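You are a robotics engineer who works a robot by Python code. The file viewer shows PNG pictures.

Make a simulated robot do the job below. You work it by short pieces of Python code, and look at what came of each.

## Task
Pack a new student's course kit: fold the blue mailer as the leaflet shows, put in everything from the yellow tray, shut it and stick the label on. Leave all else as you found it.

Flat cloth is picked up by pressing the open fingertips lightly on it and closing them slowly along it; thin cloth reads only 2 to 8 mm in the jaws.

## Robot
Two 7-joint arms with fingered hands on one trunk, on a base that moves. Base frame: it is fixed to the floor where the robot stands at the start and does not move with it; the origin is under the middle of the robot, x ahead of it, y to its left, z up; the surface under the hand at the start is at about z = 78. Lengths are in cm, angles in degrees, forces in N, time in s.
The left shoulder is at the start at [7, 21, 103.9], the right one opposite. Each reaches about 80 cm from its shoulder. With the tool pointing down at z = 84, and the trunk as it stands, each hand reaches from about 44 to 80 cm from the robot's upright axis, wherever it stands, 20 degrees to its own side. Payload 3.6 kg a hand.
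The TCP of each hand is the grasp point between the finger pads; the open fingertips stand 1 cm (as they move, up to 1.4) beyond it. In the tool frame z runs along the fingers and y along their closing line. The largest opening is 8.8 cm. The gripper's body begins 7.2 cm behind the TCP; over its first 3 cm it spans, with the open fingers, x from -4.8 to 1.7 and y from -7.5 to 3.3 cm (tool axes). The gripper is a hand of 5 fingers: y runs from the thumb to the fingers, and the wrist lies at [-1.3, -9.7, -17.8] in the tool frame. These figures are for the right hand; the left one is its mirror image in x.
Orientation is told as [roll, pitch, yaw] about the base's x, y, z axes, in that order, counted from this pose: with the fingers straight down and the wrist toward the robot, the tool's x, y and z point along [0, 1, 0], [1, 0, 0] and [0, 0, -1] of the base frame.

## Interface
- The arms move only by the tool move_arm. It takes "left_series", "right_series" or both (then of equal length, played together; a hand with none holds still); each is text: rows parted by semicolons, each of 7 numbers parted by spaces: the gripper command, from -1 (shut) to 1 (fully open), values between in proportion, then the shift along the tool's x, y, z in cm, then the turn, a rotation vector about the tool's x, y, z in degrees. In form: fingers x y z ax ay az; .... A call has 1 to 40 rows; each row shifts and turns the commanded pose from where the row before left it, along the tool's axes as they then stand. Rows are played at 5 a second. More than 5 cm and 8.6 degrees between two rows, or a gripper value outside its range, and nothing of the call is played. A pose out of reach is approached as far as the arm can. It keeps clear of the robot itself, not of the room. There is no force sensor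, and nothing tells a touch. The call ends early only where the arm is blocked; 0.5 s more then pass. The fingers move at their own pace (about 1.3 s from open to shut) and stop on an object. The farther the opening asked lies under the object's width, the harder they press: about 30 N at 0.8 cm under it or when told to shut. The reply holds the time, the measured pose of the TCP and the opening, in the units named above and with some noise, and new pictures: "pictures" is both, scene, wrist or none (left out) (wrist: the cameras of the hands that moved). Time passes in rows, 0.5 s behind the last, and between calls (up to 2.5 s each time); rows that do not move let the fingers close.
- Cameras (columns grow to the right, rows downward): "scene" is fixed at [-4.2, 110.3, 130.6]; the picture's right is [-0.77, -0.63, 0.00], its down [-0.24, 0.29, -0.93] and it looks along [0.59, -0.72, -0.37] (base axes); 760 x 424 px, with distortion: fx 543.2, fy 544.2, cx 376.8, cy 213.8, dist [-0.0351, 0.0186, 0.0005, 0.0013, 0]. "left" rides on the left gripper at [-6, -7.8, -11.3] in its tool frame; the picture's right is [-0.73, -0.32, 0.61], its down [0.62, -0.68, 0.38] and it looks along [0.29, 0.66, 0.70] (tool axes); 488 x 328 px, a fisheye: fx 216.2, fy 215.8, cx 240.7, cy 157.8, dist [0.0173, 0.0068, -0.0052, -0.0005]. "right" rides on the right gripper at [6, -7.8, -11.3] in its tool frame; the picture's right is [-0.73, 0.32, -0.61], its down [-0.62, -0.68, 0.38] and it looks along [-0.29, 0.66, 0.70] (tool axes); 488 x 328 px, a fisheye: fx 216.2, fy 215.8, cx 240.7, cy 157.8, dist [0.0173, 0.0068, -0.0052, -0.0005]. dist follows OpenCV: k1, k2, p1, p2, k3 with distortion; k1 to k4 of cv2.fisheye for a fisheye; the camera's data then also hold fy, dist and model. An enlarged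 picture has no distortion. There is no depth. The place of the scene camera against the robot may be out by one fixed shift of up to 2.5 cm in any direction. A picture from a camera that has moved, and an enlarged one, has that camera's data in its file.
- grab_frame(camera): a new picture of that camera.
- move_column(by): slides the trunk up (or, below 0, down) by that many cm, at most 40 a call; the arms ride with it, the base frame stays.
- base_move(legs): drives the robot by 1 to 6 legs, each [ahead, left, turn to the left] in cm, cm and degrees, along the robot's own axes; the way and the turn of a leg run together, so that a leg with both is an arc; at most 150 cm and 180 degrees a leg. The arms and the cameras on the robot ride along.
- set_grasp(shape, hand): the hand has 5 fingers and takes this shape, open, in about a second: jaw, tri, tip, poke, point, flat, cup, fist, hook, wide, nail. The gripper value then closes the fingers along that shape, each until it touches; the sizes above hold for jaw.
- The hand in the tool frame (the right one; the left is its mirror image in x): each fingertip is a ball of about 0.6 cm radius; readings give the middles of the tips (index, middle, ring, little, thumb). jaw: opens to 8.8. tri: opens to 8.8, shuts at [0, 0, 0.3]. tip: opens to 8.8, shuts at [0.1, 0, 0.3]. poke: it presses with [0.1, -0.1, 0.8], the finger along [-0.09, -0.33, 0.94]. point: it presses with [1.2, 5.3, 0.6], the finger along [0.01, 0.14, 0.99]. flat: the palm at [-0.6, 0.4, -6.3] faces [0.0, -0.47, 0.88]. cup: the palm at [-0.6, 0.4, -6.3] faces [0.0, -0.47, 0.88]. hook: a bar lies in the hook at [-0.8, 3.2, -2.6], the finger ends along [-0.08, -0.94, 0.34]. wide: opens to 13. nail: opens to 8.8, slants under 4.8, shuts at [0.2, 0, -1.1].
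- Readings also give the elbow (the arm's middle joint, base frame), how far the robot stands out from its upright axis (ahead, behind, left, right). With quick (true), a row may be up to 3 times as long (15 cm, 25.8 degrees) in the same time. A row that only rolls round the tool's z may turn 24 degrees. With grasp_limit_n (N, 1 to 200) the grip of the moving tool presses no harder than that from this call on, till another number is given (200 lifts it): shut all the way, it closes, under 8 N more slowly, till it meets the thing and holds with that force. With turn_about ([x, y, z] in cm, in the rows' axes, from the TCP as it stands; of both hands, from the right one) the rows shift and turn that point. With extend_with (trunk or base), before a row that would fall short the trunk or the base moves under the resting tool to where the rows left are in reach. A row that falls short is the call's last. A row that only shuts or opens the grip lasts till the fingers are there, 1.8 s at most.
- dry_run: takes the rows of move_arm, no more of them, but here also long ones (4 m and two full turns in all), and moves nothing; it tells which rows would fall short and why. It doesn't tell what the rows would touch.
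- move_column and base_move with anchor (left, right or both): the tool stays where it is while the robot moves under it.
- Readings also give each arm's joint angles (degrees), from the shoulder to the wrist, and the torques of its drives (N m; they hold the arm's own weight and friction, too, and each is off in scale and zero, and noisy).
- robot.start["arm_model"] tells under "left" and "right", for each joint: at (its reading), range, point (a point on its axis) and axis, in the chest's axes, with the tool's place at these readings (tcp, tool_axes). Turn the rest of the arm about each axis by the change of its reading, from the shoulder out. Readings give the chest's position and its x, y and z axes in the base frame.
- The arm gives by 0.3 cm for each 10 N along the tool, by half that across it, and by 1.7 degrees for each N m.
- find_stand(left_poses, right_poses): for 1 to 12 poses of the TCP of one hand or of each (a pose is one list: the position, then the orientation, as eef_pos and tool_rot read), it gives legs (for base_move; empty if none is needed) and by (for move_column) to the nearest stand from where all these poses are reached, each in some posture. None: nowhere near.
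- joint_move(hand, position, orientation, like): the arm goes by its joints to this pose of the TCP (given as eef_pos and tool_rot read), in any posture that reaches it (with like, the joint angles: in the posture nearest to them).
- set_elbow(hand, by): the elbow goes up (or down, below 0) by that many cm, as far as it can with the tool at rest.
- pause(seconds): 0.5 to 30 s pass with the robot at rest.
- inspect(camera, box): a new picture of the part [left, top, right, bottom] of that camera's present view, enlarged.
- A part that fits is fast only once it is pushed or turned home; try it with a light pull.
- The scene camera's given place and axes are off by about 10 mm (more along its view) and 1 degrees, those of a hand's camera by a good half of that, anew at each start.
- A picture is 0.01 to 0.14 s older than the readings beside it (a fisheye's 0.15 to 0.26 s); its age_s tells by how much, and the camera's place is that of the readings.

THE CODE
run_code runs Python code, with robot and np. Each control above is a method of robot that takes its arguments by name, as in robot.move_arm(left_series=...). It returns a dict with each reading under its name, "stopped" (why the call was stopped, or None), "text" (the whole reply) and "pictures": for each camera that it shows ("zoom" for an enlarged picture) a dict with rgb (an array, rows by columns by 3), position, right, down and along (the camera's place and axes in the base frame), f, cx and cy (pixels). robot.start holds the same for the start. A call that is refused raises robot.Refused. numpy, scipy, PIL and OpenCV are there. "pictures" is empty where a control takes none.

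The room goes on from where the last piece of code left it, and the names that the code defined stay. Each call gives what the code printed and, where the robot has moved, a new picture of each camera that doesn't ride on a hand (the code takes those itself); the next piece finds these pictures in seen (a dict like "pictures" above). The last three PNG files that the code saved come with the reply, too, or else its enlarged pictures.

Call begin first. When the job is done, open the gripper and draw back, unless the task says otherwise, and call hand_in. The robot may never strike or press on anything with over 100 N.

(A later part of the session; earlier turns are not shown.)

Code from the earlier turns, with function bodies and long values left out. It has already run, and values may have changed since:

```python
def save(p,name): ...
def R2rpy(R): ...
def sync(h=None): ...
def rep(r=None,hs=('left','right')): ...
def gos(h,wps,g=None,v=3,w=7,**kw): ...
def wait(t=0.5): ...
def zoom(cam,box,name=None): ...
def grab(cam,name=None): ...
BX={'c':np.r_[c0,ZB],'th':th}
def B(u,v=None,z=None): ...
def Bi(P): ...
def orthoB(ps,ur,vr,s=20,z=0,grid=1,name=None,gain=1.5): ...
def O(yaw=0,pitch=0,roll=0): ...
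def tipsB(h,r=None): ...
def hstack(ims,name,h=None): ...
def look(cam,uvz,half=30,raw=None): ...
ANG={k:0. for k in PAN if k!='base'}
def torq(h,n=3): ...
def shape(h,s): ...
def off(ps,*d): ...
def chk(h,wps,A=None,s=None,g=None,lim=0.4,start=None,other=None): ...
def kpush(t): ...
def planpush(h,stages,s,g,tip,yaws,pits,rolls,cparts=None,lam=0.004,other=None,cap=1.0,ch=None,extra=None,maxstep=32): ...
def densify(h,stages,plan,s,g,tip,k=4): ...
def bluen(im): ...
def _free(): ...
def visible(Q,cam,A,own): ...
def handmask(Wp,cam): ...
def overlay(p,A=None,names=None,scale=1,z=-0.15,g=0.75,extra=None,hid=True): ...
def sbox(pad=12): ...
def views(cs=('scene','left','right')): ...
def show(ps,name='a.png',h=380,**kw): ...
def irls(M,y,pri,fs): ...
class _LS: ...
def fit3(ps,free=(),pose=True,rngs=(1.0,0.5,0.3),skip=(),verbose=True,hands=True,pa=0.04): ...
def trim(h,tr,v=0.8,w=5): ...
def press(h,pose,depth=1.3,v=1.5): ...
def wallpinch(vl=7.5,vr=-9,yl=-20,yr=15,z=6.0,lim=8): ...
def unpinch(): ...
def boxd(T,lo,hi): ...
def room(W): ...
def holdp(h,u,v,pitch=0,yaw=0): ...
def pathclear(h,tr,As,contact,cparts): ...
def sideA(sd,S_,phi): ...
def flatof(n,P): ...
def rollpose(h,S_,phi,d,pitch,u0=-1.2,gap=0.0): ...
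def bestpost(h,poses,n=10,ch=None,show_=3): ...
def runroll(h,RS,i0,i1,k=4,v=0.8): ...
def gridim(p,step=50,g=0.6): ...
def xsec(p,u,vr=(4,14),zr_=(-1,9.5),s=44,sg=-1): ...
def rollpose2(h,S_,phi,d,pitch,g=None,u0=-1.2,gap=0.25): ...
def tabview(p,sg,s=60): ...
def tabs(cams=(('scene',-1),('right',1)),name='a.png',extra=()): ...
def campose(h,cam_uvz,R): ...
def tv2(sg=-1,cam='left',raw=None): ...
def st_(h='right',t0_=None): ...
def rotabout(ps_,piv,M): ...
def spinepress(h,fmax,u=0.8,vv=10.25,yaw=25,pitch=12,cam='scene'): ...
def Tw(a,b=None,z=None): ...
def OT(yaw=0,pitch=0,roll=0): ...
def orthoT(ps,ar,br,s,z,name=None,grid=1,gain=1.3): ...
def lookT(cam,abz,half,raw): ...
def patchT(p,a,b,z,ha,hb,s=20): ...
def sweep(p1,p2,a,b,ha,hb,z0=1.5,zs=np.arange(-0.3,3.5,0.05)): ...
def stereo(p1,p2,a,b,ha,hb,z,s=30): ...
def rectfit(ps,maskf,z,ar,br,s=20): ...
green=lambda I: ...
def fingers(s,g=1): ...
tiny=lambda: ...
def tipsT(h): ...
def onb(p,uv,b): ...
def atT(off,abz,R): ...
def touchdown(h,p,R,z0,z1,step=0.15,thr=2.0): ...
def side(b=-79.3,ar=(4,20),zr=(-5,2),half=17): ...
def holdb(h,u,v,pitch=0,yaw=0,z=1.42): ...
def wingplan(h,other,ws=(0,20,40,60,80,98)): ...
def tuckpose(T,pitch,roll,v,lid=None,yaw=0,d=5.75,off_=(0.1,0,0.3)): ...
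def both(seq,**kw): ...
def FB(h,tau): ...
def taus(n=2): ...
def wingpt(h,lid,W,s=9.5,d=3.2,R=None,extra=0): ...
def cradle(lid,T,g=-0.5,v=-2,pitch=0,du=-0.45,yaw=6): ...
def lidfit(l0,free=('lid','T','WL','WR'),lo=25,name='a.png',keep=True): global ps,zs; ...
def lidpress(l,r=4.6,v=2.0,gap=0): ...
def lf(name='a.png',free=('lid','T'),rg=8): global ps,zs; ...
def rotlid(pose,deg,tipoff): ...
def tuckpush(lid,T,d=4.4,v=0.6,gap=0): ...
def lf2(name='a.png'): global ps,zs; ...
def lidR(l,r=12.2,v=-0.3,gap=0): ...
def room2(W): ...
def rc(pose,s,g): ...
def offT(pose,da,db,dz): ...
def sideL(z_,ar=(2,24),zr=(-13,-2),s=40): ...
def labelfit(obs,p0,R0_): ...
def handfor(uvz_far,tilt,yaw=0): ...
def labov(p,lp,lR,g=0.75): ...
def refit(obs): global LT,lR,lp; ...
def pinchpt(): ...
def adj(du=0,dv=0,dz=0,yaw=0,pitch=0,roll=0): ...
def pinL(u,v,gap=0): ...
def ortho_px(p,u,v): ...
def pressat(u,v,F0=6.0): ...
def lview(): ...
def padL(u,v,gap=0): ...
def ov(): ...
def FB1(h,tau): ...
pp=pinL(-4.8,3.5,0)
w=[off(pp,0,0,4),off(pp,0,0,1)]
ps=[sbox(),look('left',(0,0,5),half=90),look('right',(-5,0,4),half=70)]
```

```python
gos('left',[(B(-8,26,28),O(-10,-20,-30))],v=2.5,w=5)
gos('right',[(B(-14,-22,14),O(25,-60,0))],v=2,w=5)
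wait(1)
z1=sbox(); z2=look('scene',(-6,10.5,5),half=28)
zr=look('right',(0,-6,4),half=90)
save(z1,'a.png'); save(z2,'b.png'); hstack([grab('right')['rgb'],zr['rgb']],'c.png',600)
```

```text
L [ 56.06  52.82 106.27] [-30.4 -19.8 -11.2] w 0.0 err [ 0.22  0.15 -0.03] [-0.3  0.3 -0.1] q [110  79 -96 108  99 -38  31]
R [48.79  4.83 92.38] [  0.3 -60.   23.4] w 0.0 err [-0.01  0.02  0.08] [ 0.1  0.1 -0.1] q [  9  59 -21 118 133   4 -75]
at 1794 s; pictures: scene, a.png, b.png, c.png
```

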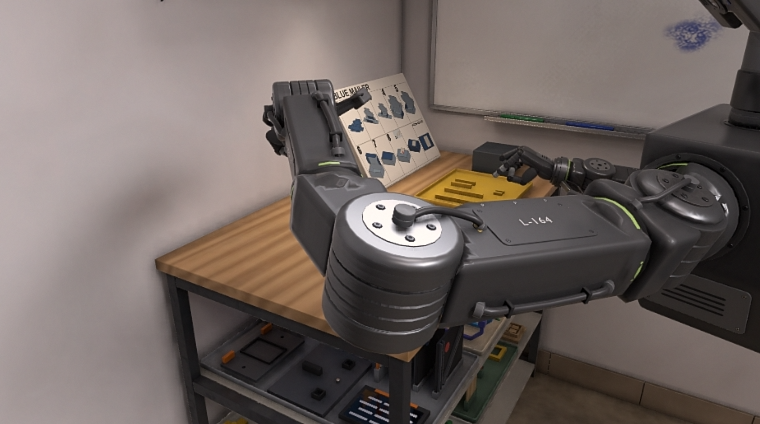

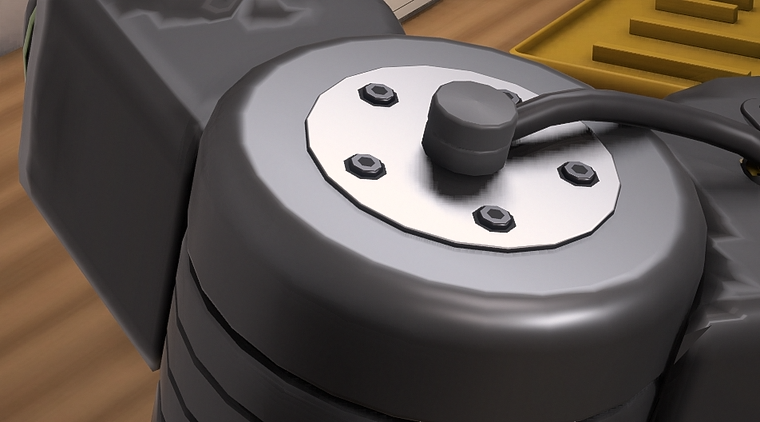

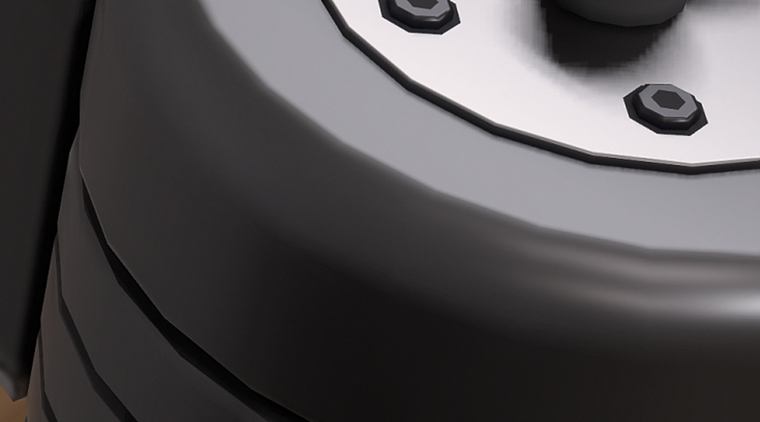

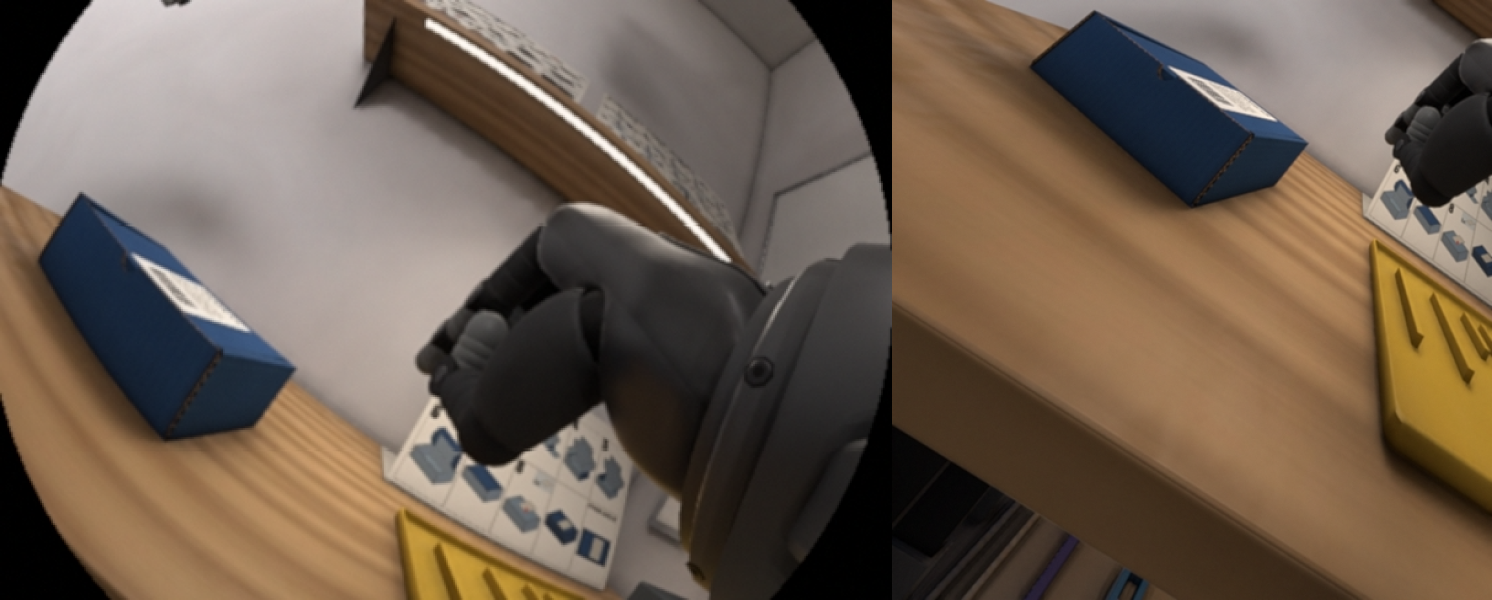

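```python
gos('left',[(B(8,2,24),O(-10,0,-20))],v=2.5,w=5)
wait(1)
z1=sbox(); z2=look('scene',(-6,10.5,5),half=28)
zl=look('left',(0,0,7),half=75)
save(z1,'a.png'); save(z2,'b.png'); save(zl,'c.png')
```

```text
L [ 71.39  28.34 102.24] [-20.2   0.2 -11.3] w 0.0 err [ 0.07  0.01 -0.06] [-0.2  0.2 -0.1] q [103  10 -97  36 103 -56  28]
at 1799 s; pictures: scene, a.png, b.png, c.png
```

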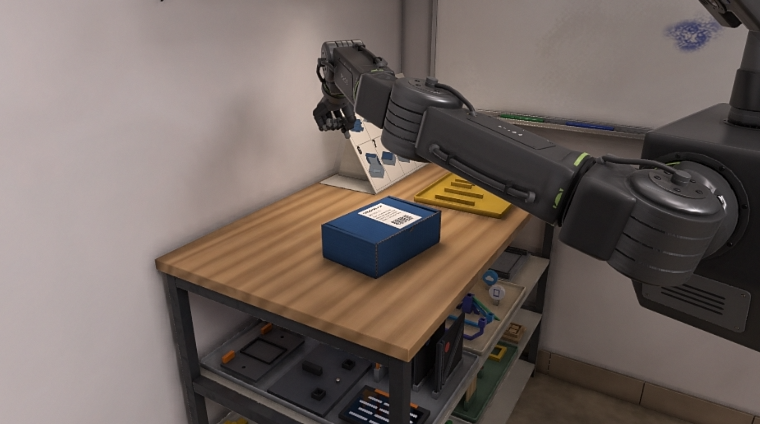

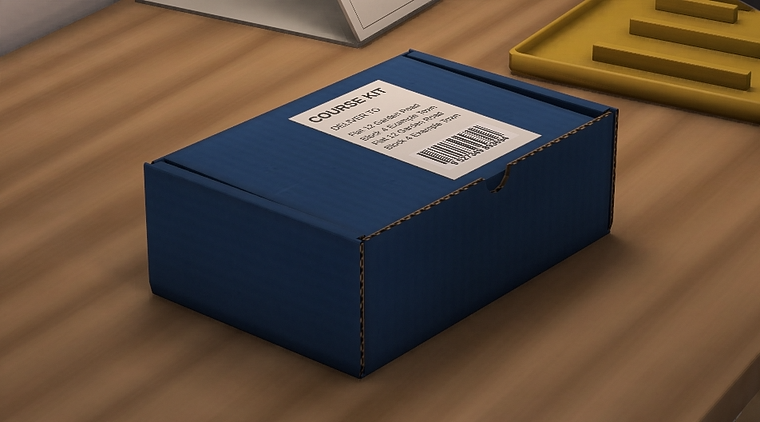

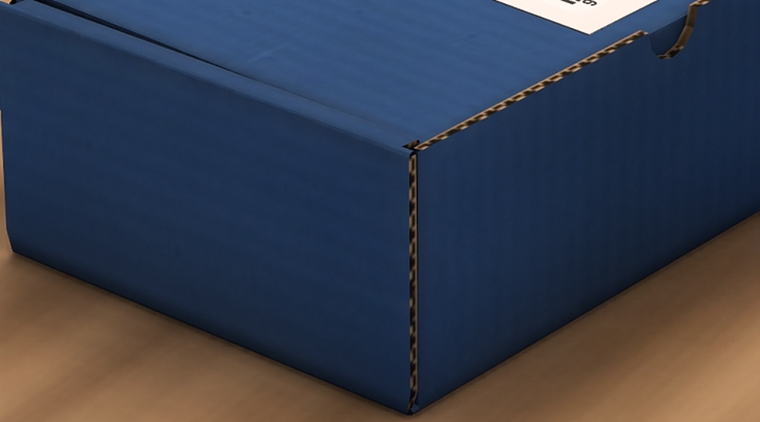

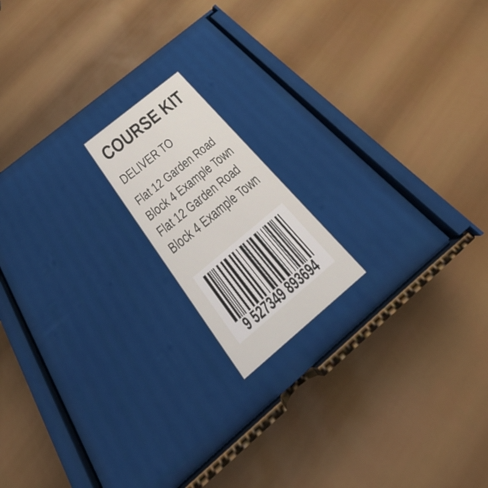

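```python
top=look('left',(0,0,7),half=120)
orthoB([top],(-10,10),(-14,14),s=22,z=7.2,name='c.png')
shape('left','jaw'); shape('right','jaw')
gos('right',[(B(-17,-26,22),O(5,-65,0))],v=2,w=5)
wait(1)
lf=zoom('scene',[325,70,445,195])
save(lf,'b.png')
now=grab('scene')
hstack([robot.start['pictures']['scene']['rgb'],now['rgb']],'a.png',424)
```

```text
R [ 45.92   0.89 100.6 ] [  0.8 -65.    3. ] w 8.16 err [0.2  0.02 0.3 ] [ 0.3  0.  -0. ] q [  8  72 -19 136 146  38 -82]
at 1805 s; pictures: scene, c.png, b.png, a.png
```

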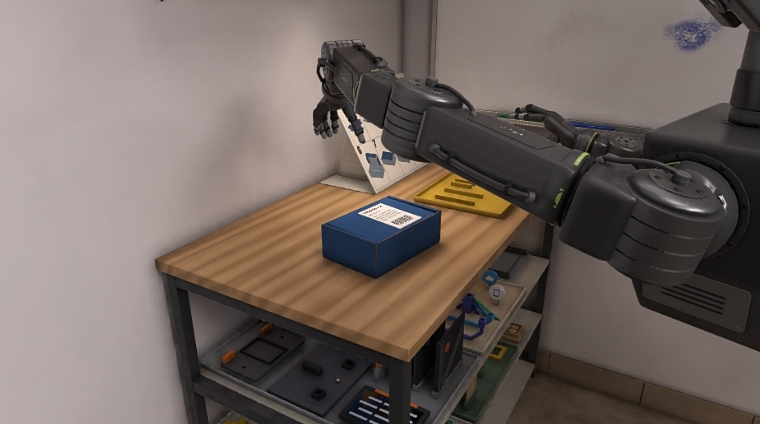

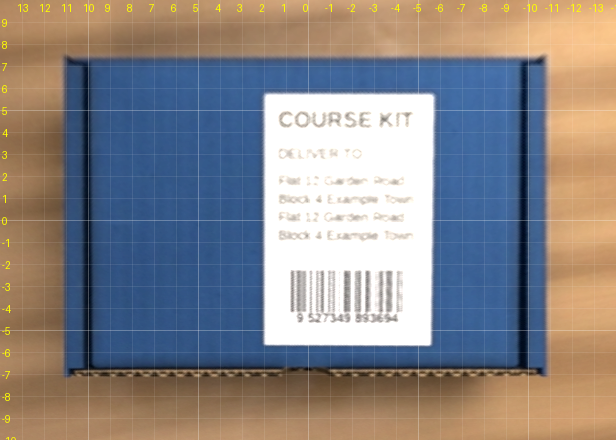

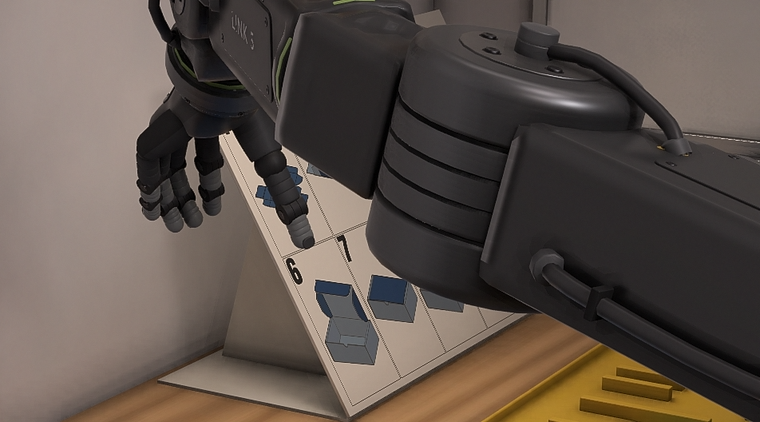

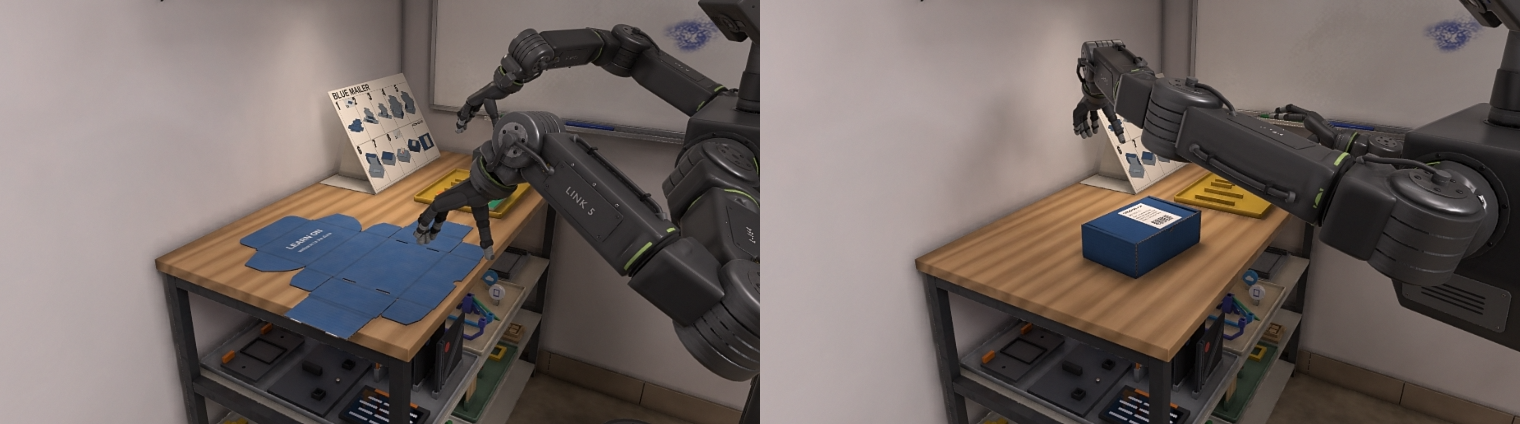

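```python
gos('left',[(B(-13,14,26),O(-10,-15,-25))],v=2.5,w=5)
wait(8)
zl=look('left',(0,0,5),half=80)
L=grab('left')
lf=zoom('scene',[345,115,455,195])
save(lf,'b.png')
hstack([L['rgb'],zl['rgb']],'a.png',520)
rep()
```

```text
L [ 50.81  40.85 104.4 ] [-25.3 -14.7 -11.2] w 7.98 err [0.23 0.07 0.1 ] [-0.2  0.4 -0. ] q [ 124   65 -109  124   73  -45   73]
L [ 50.81  40.86 104.43] [-25.3 -14.7 -11.4] w 7.98 err [0.23 0.08 0.13] [-0.2  0.4 -0.2] q [ 124   65 -109  124   73  -44   72]
R [ 45.79   1.04 100.52] [  0.6 -64.9   3.2] w 8.16 err [0.07 0.17 0.22] [ 0.2  0.1 -0. ] q [  8  72 -19 136 147  38 -83]
at 1819 s; pictures: scene, b.png, a.png
```

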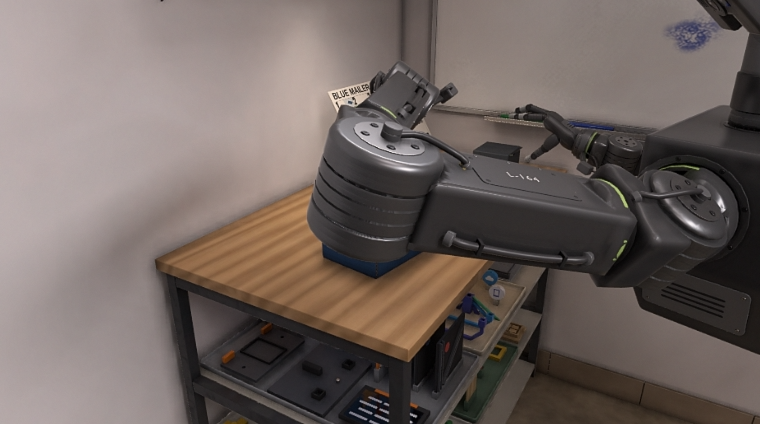

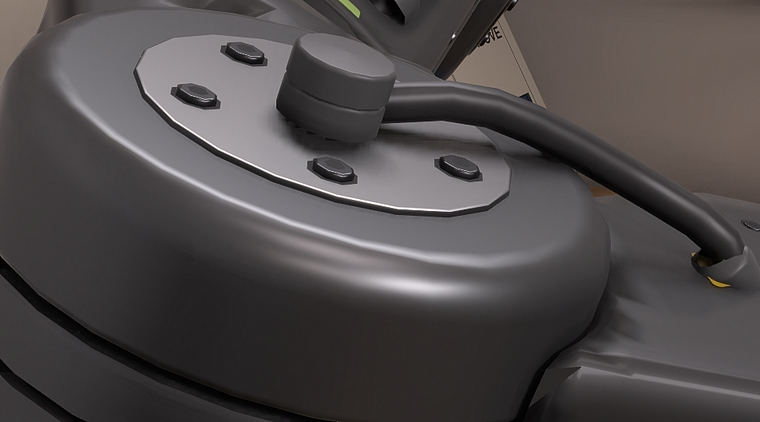

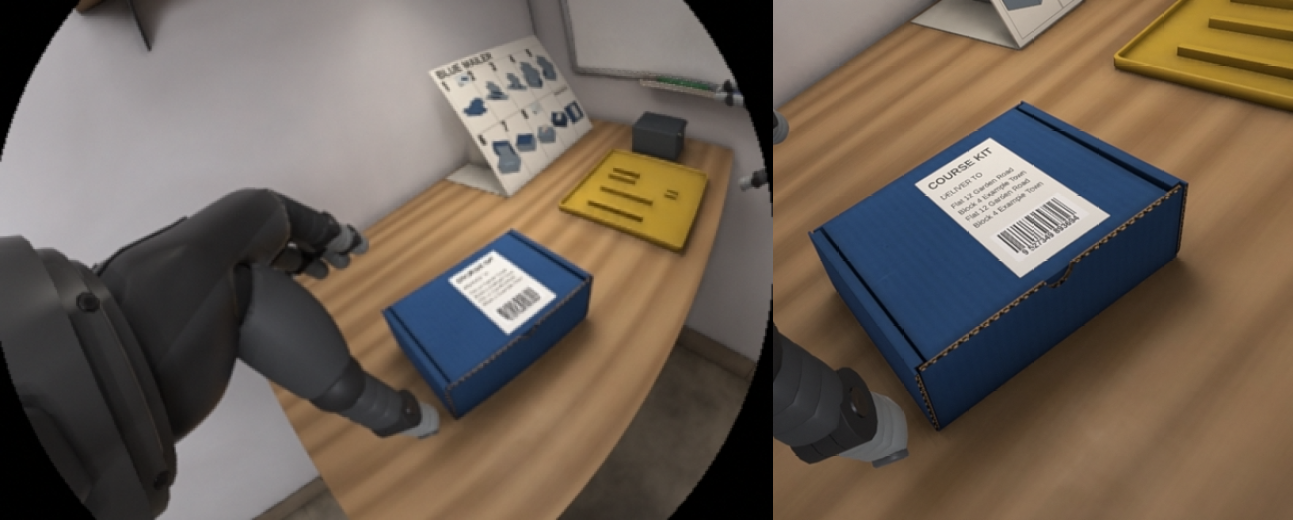

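Request:
hand_in()

```text
Handed in.
```

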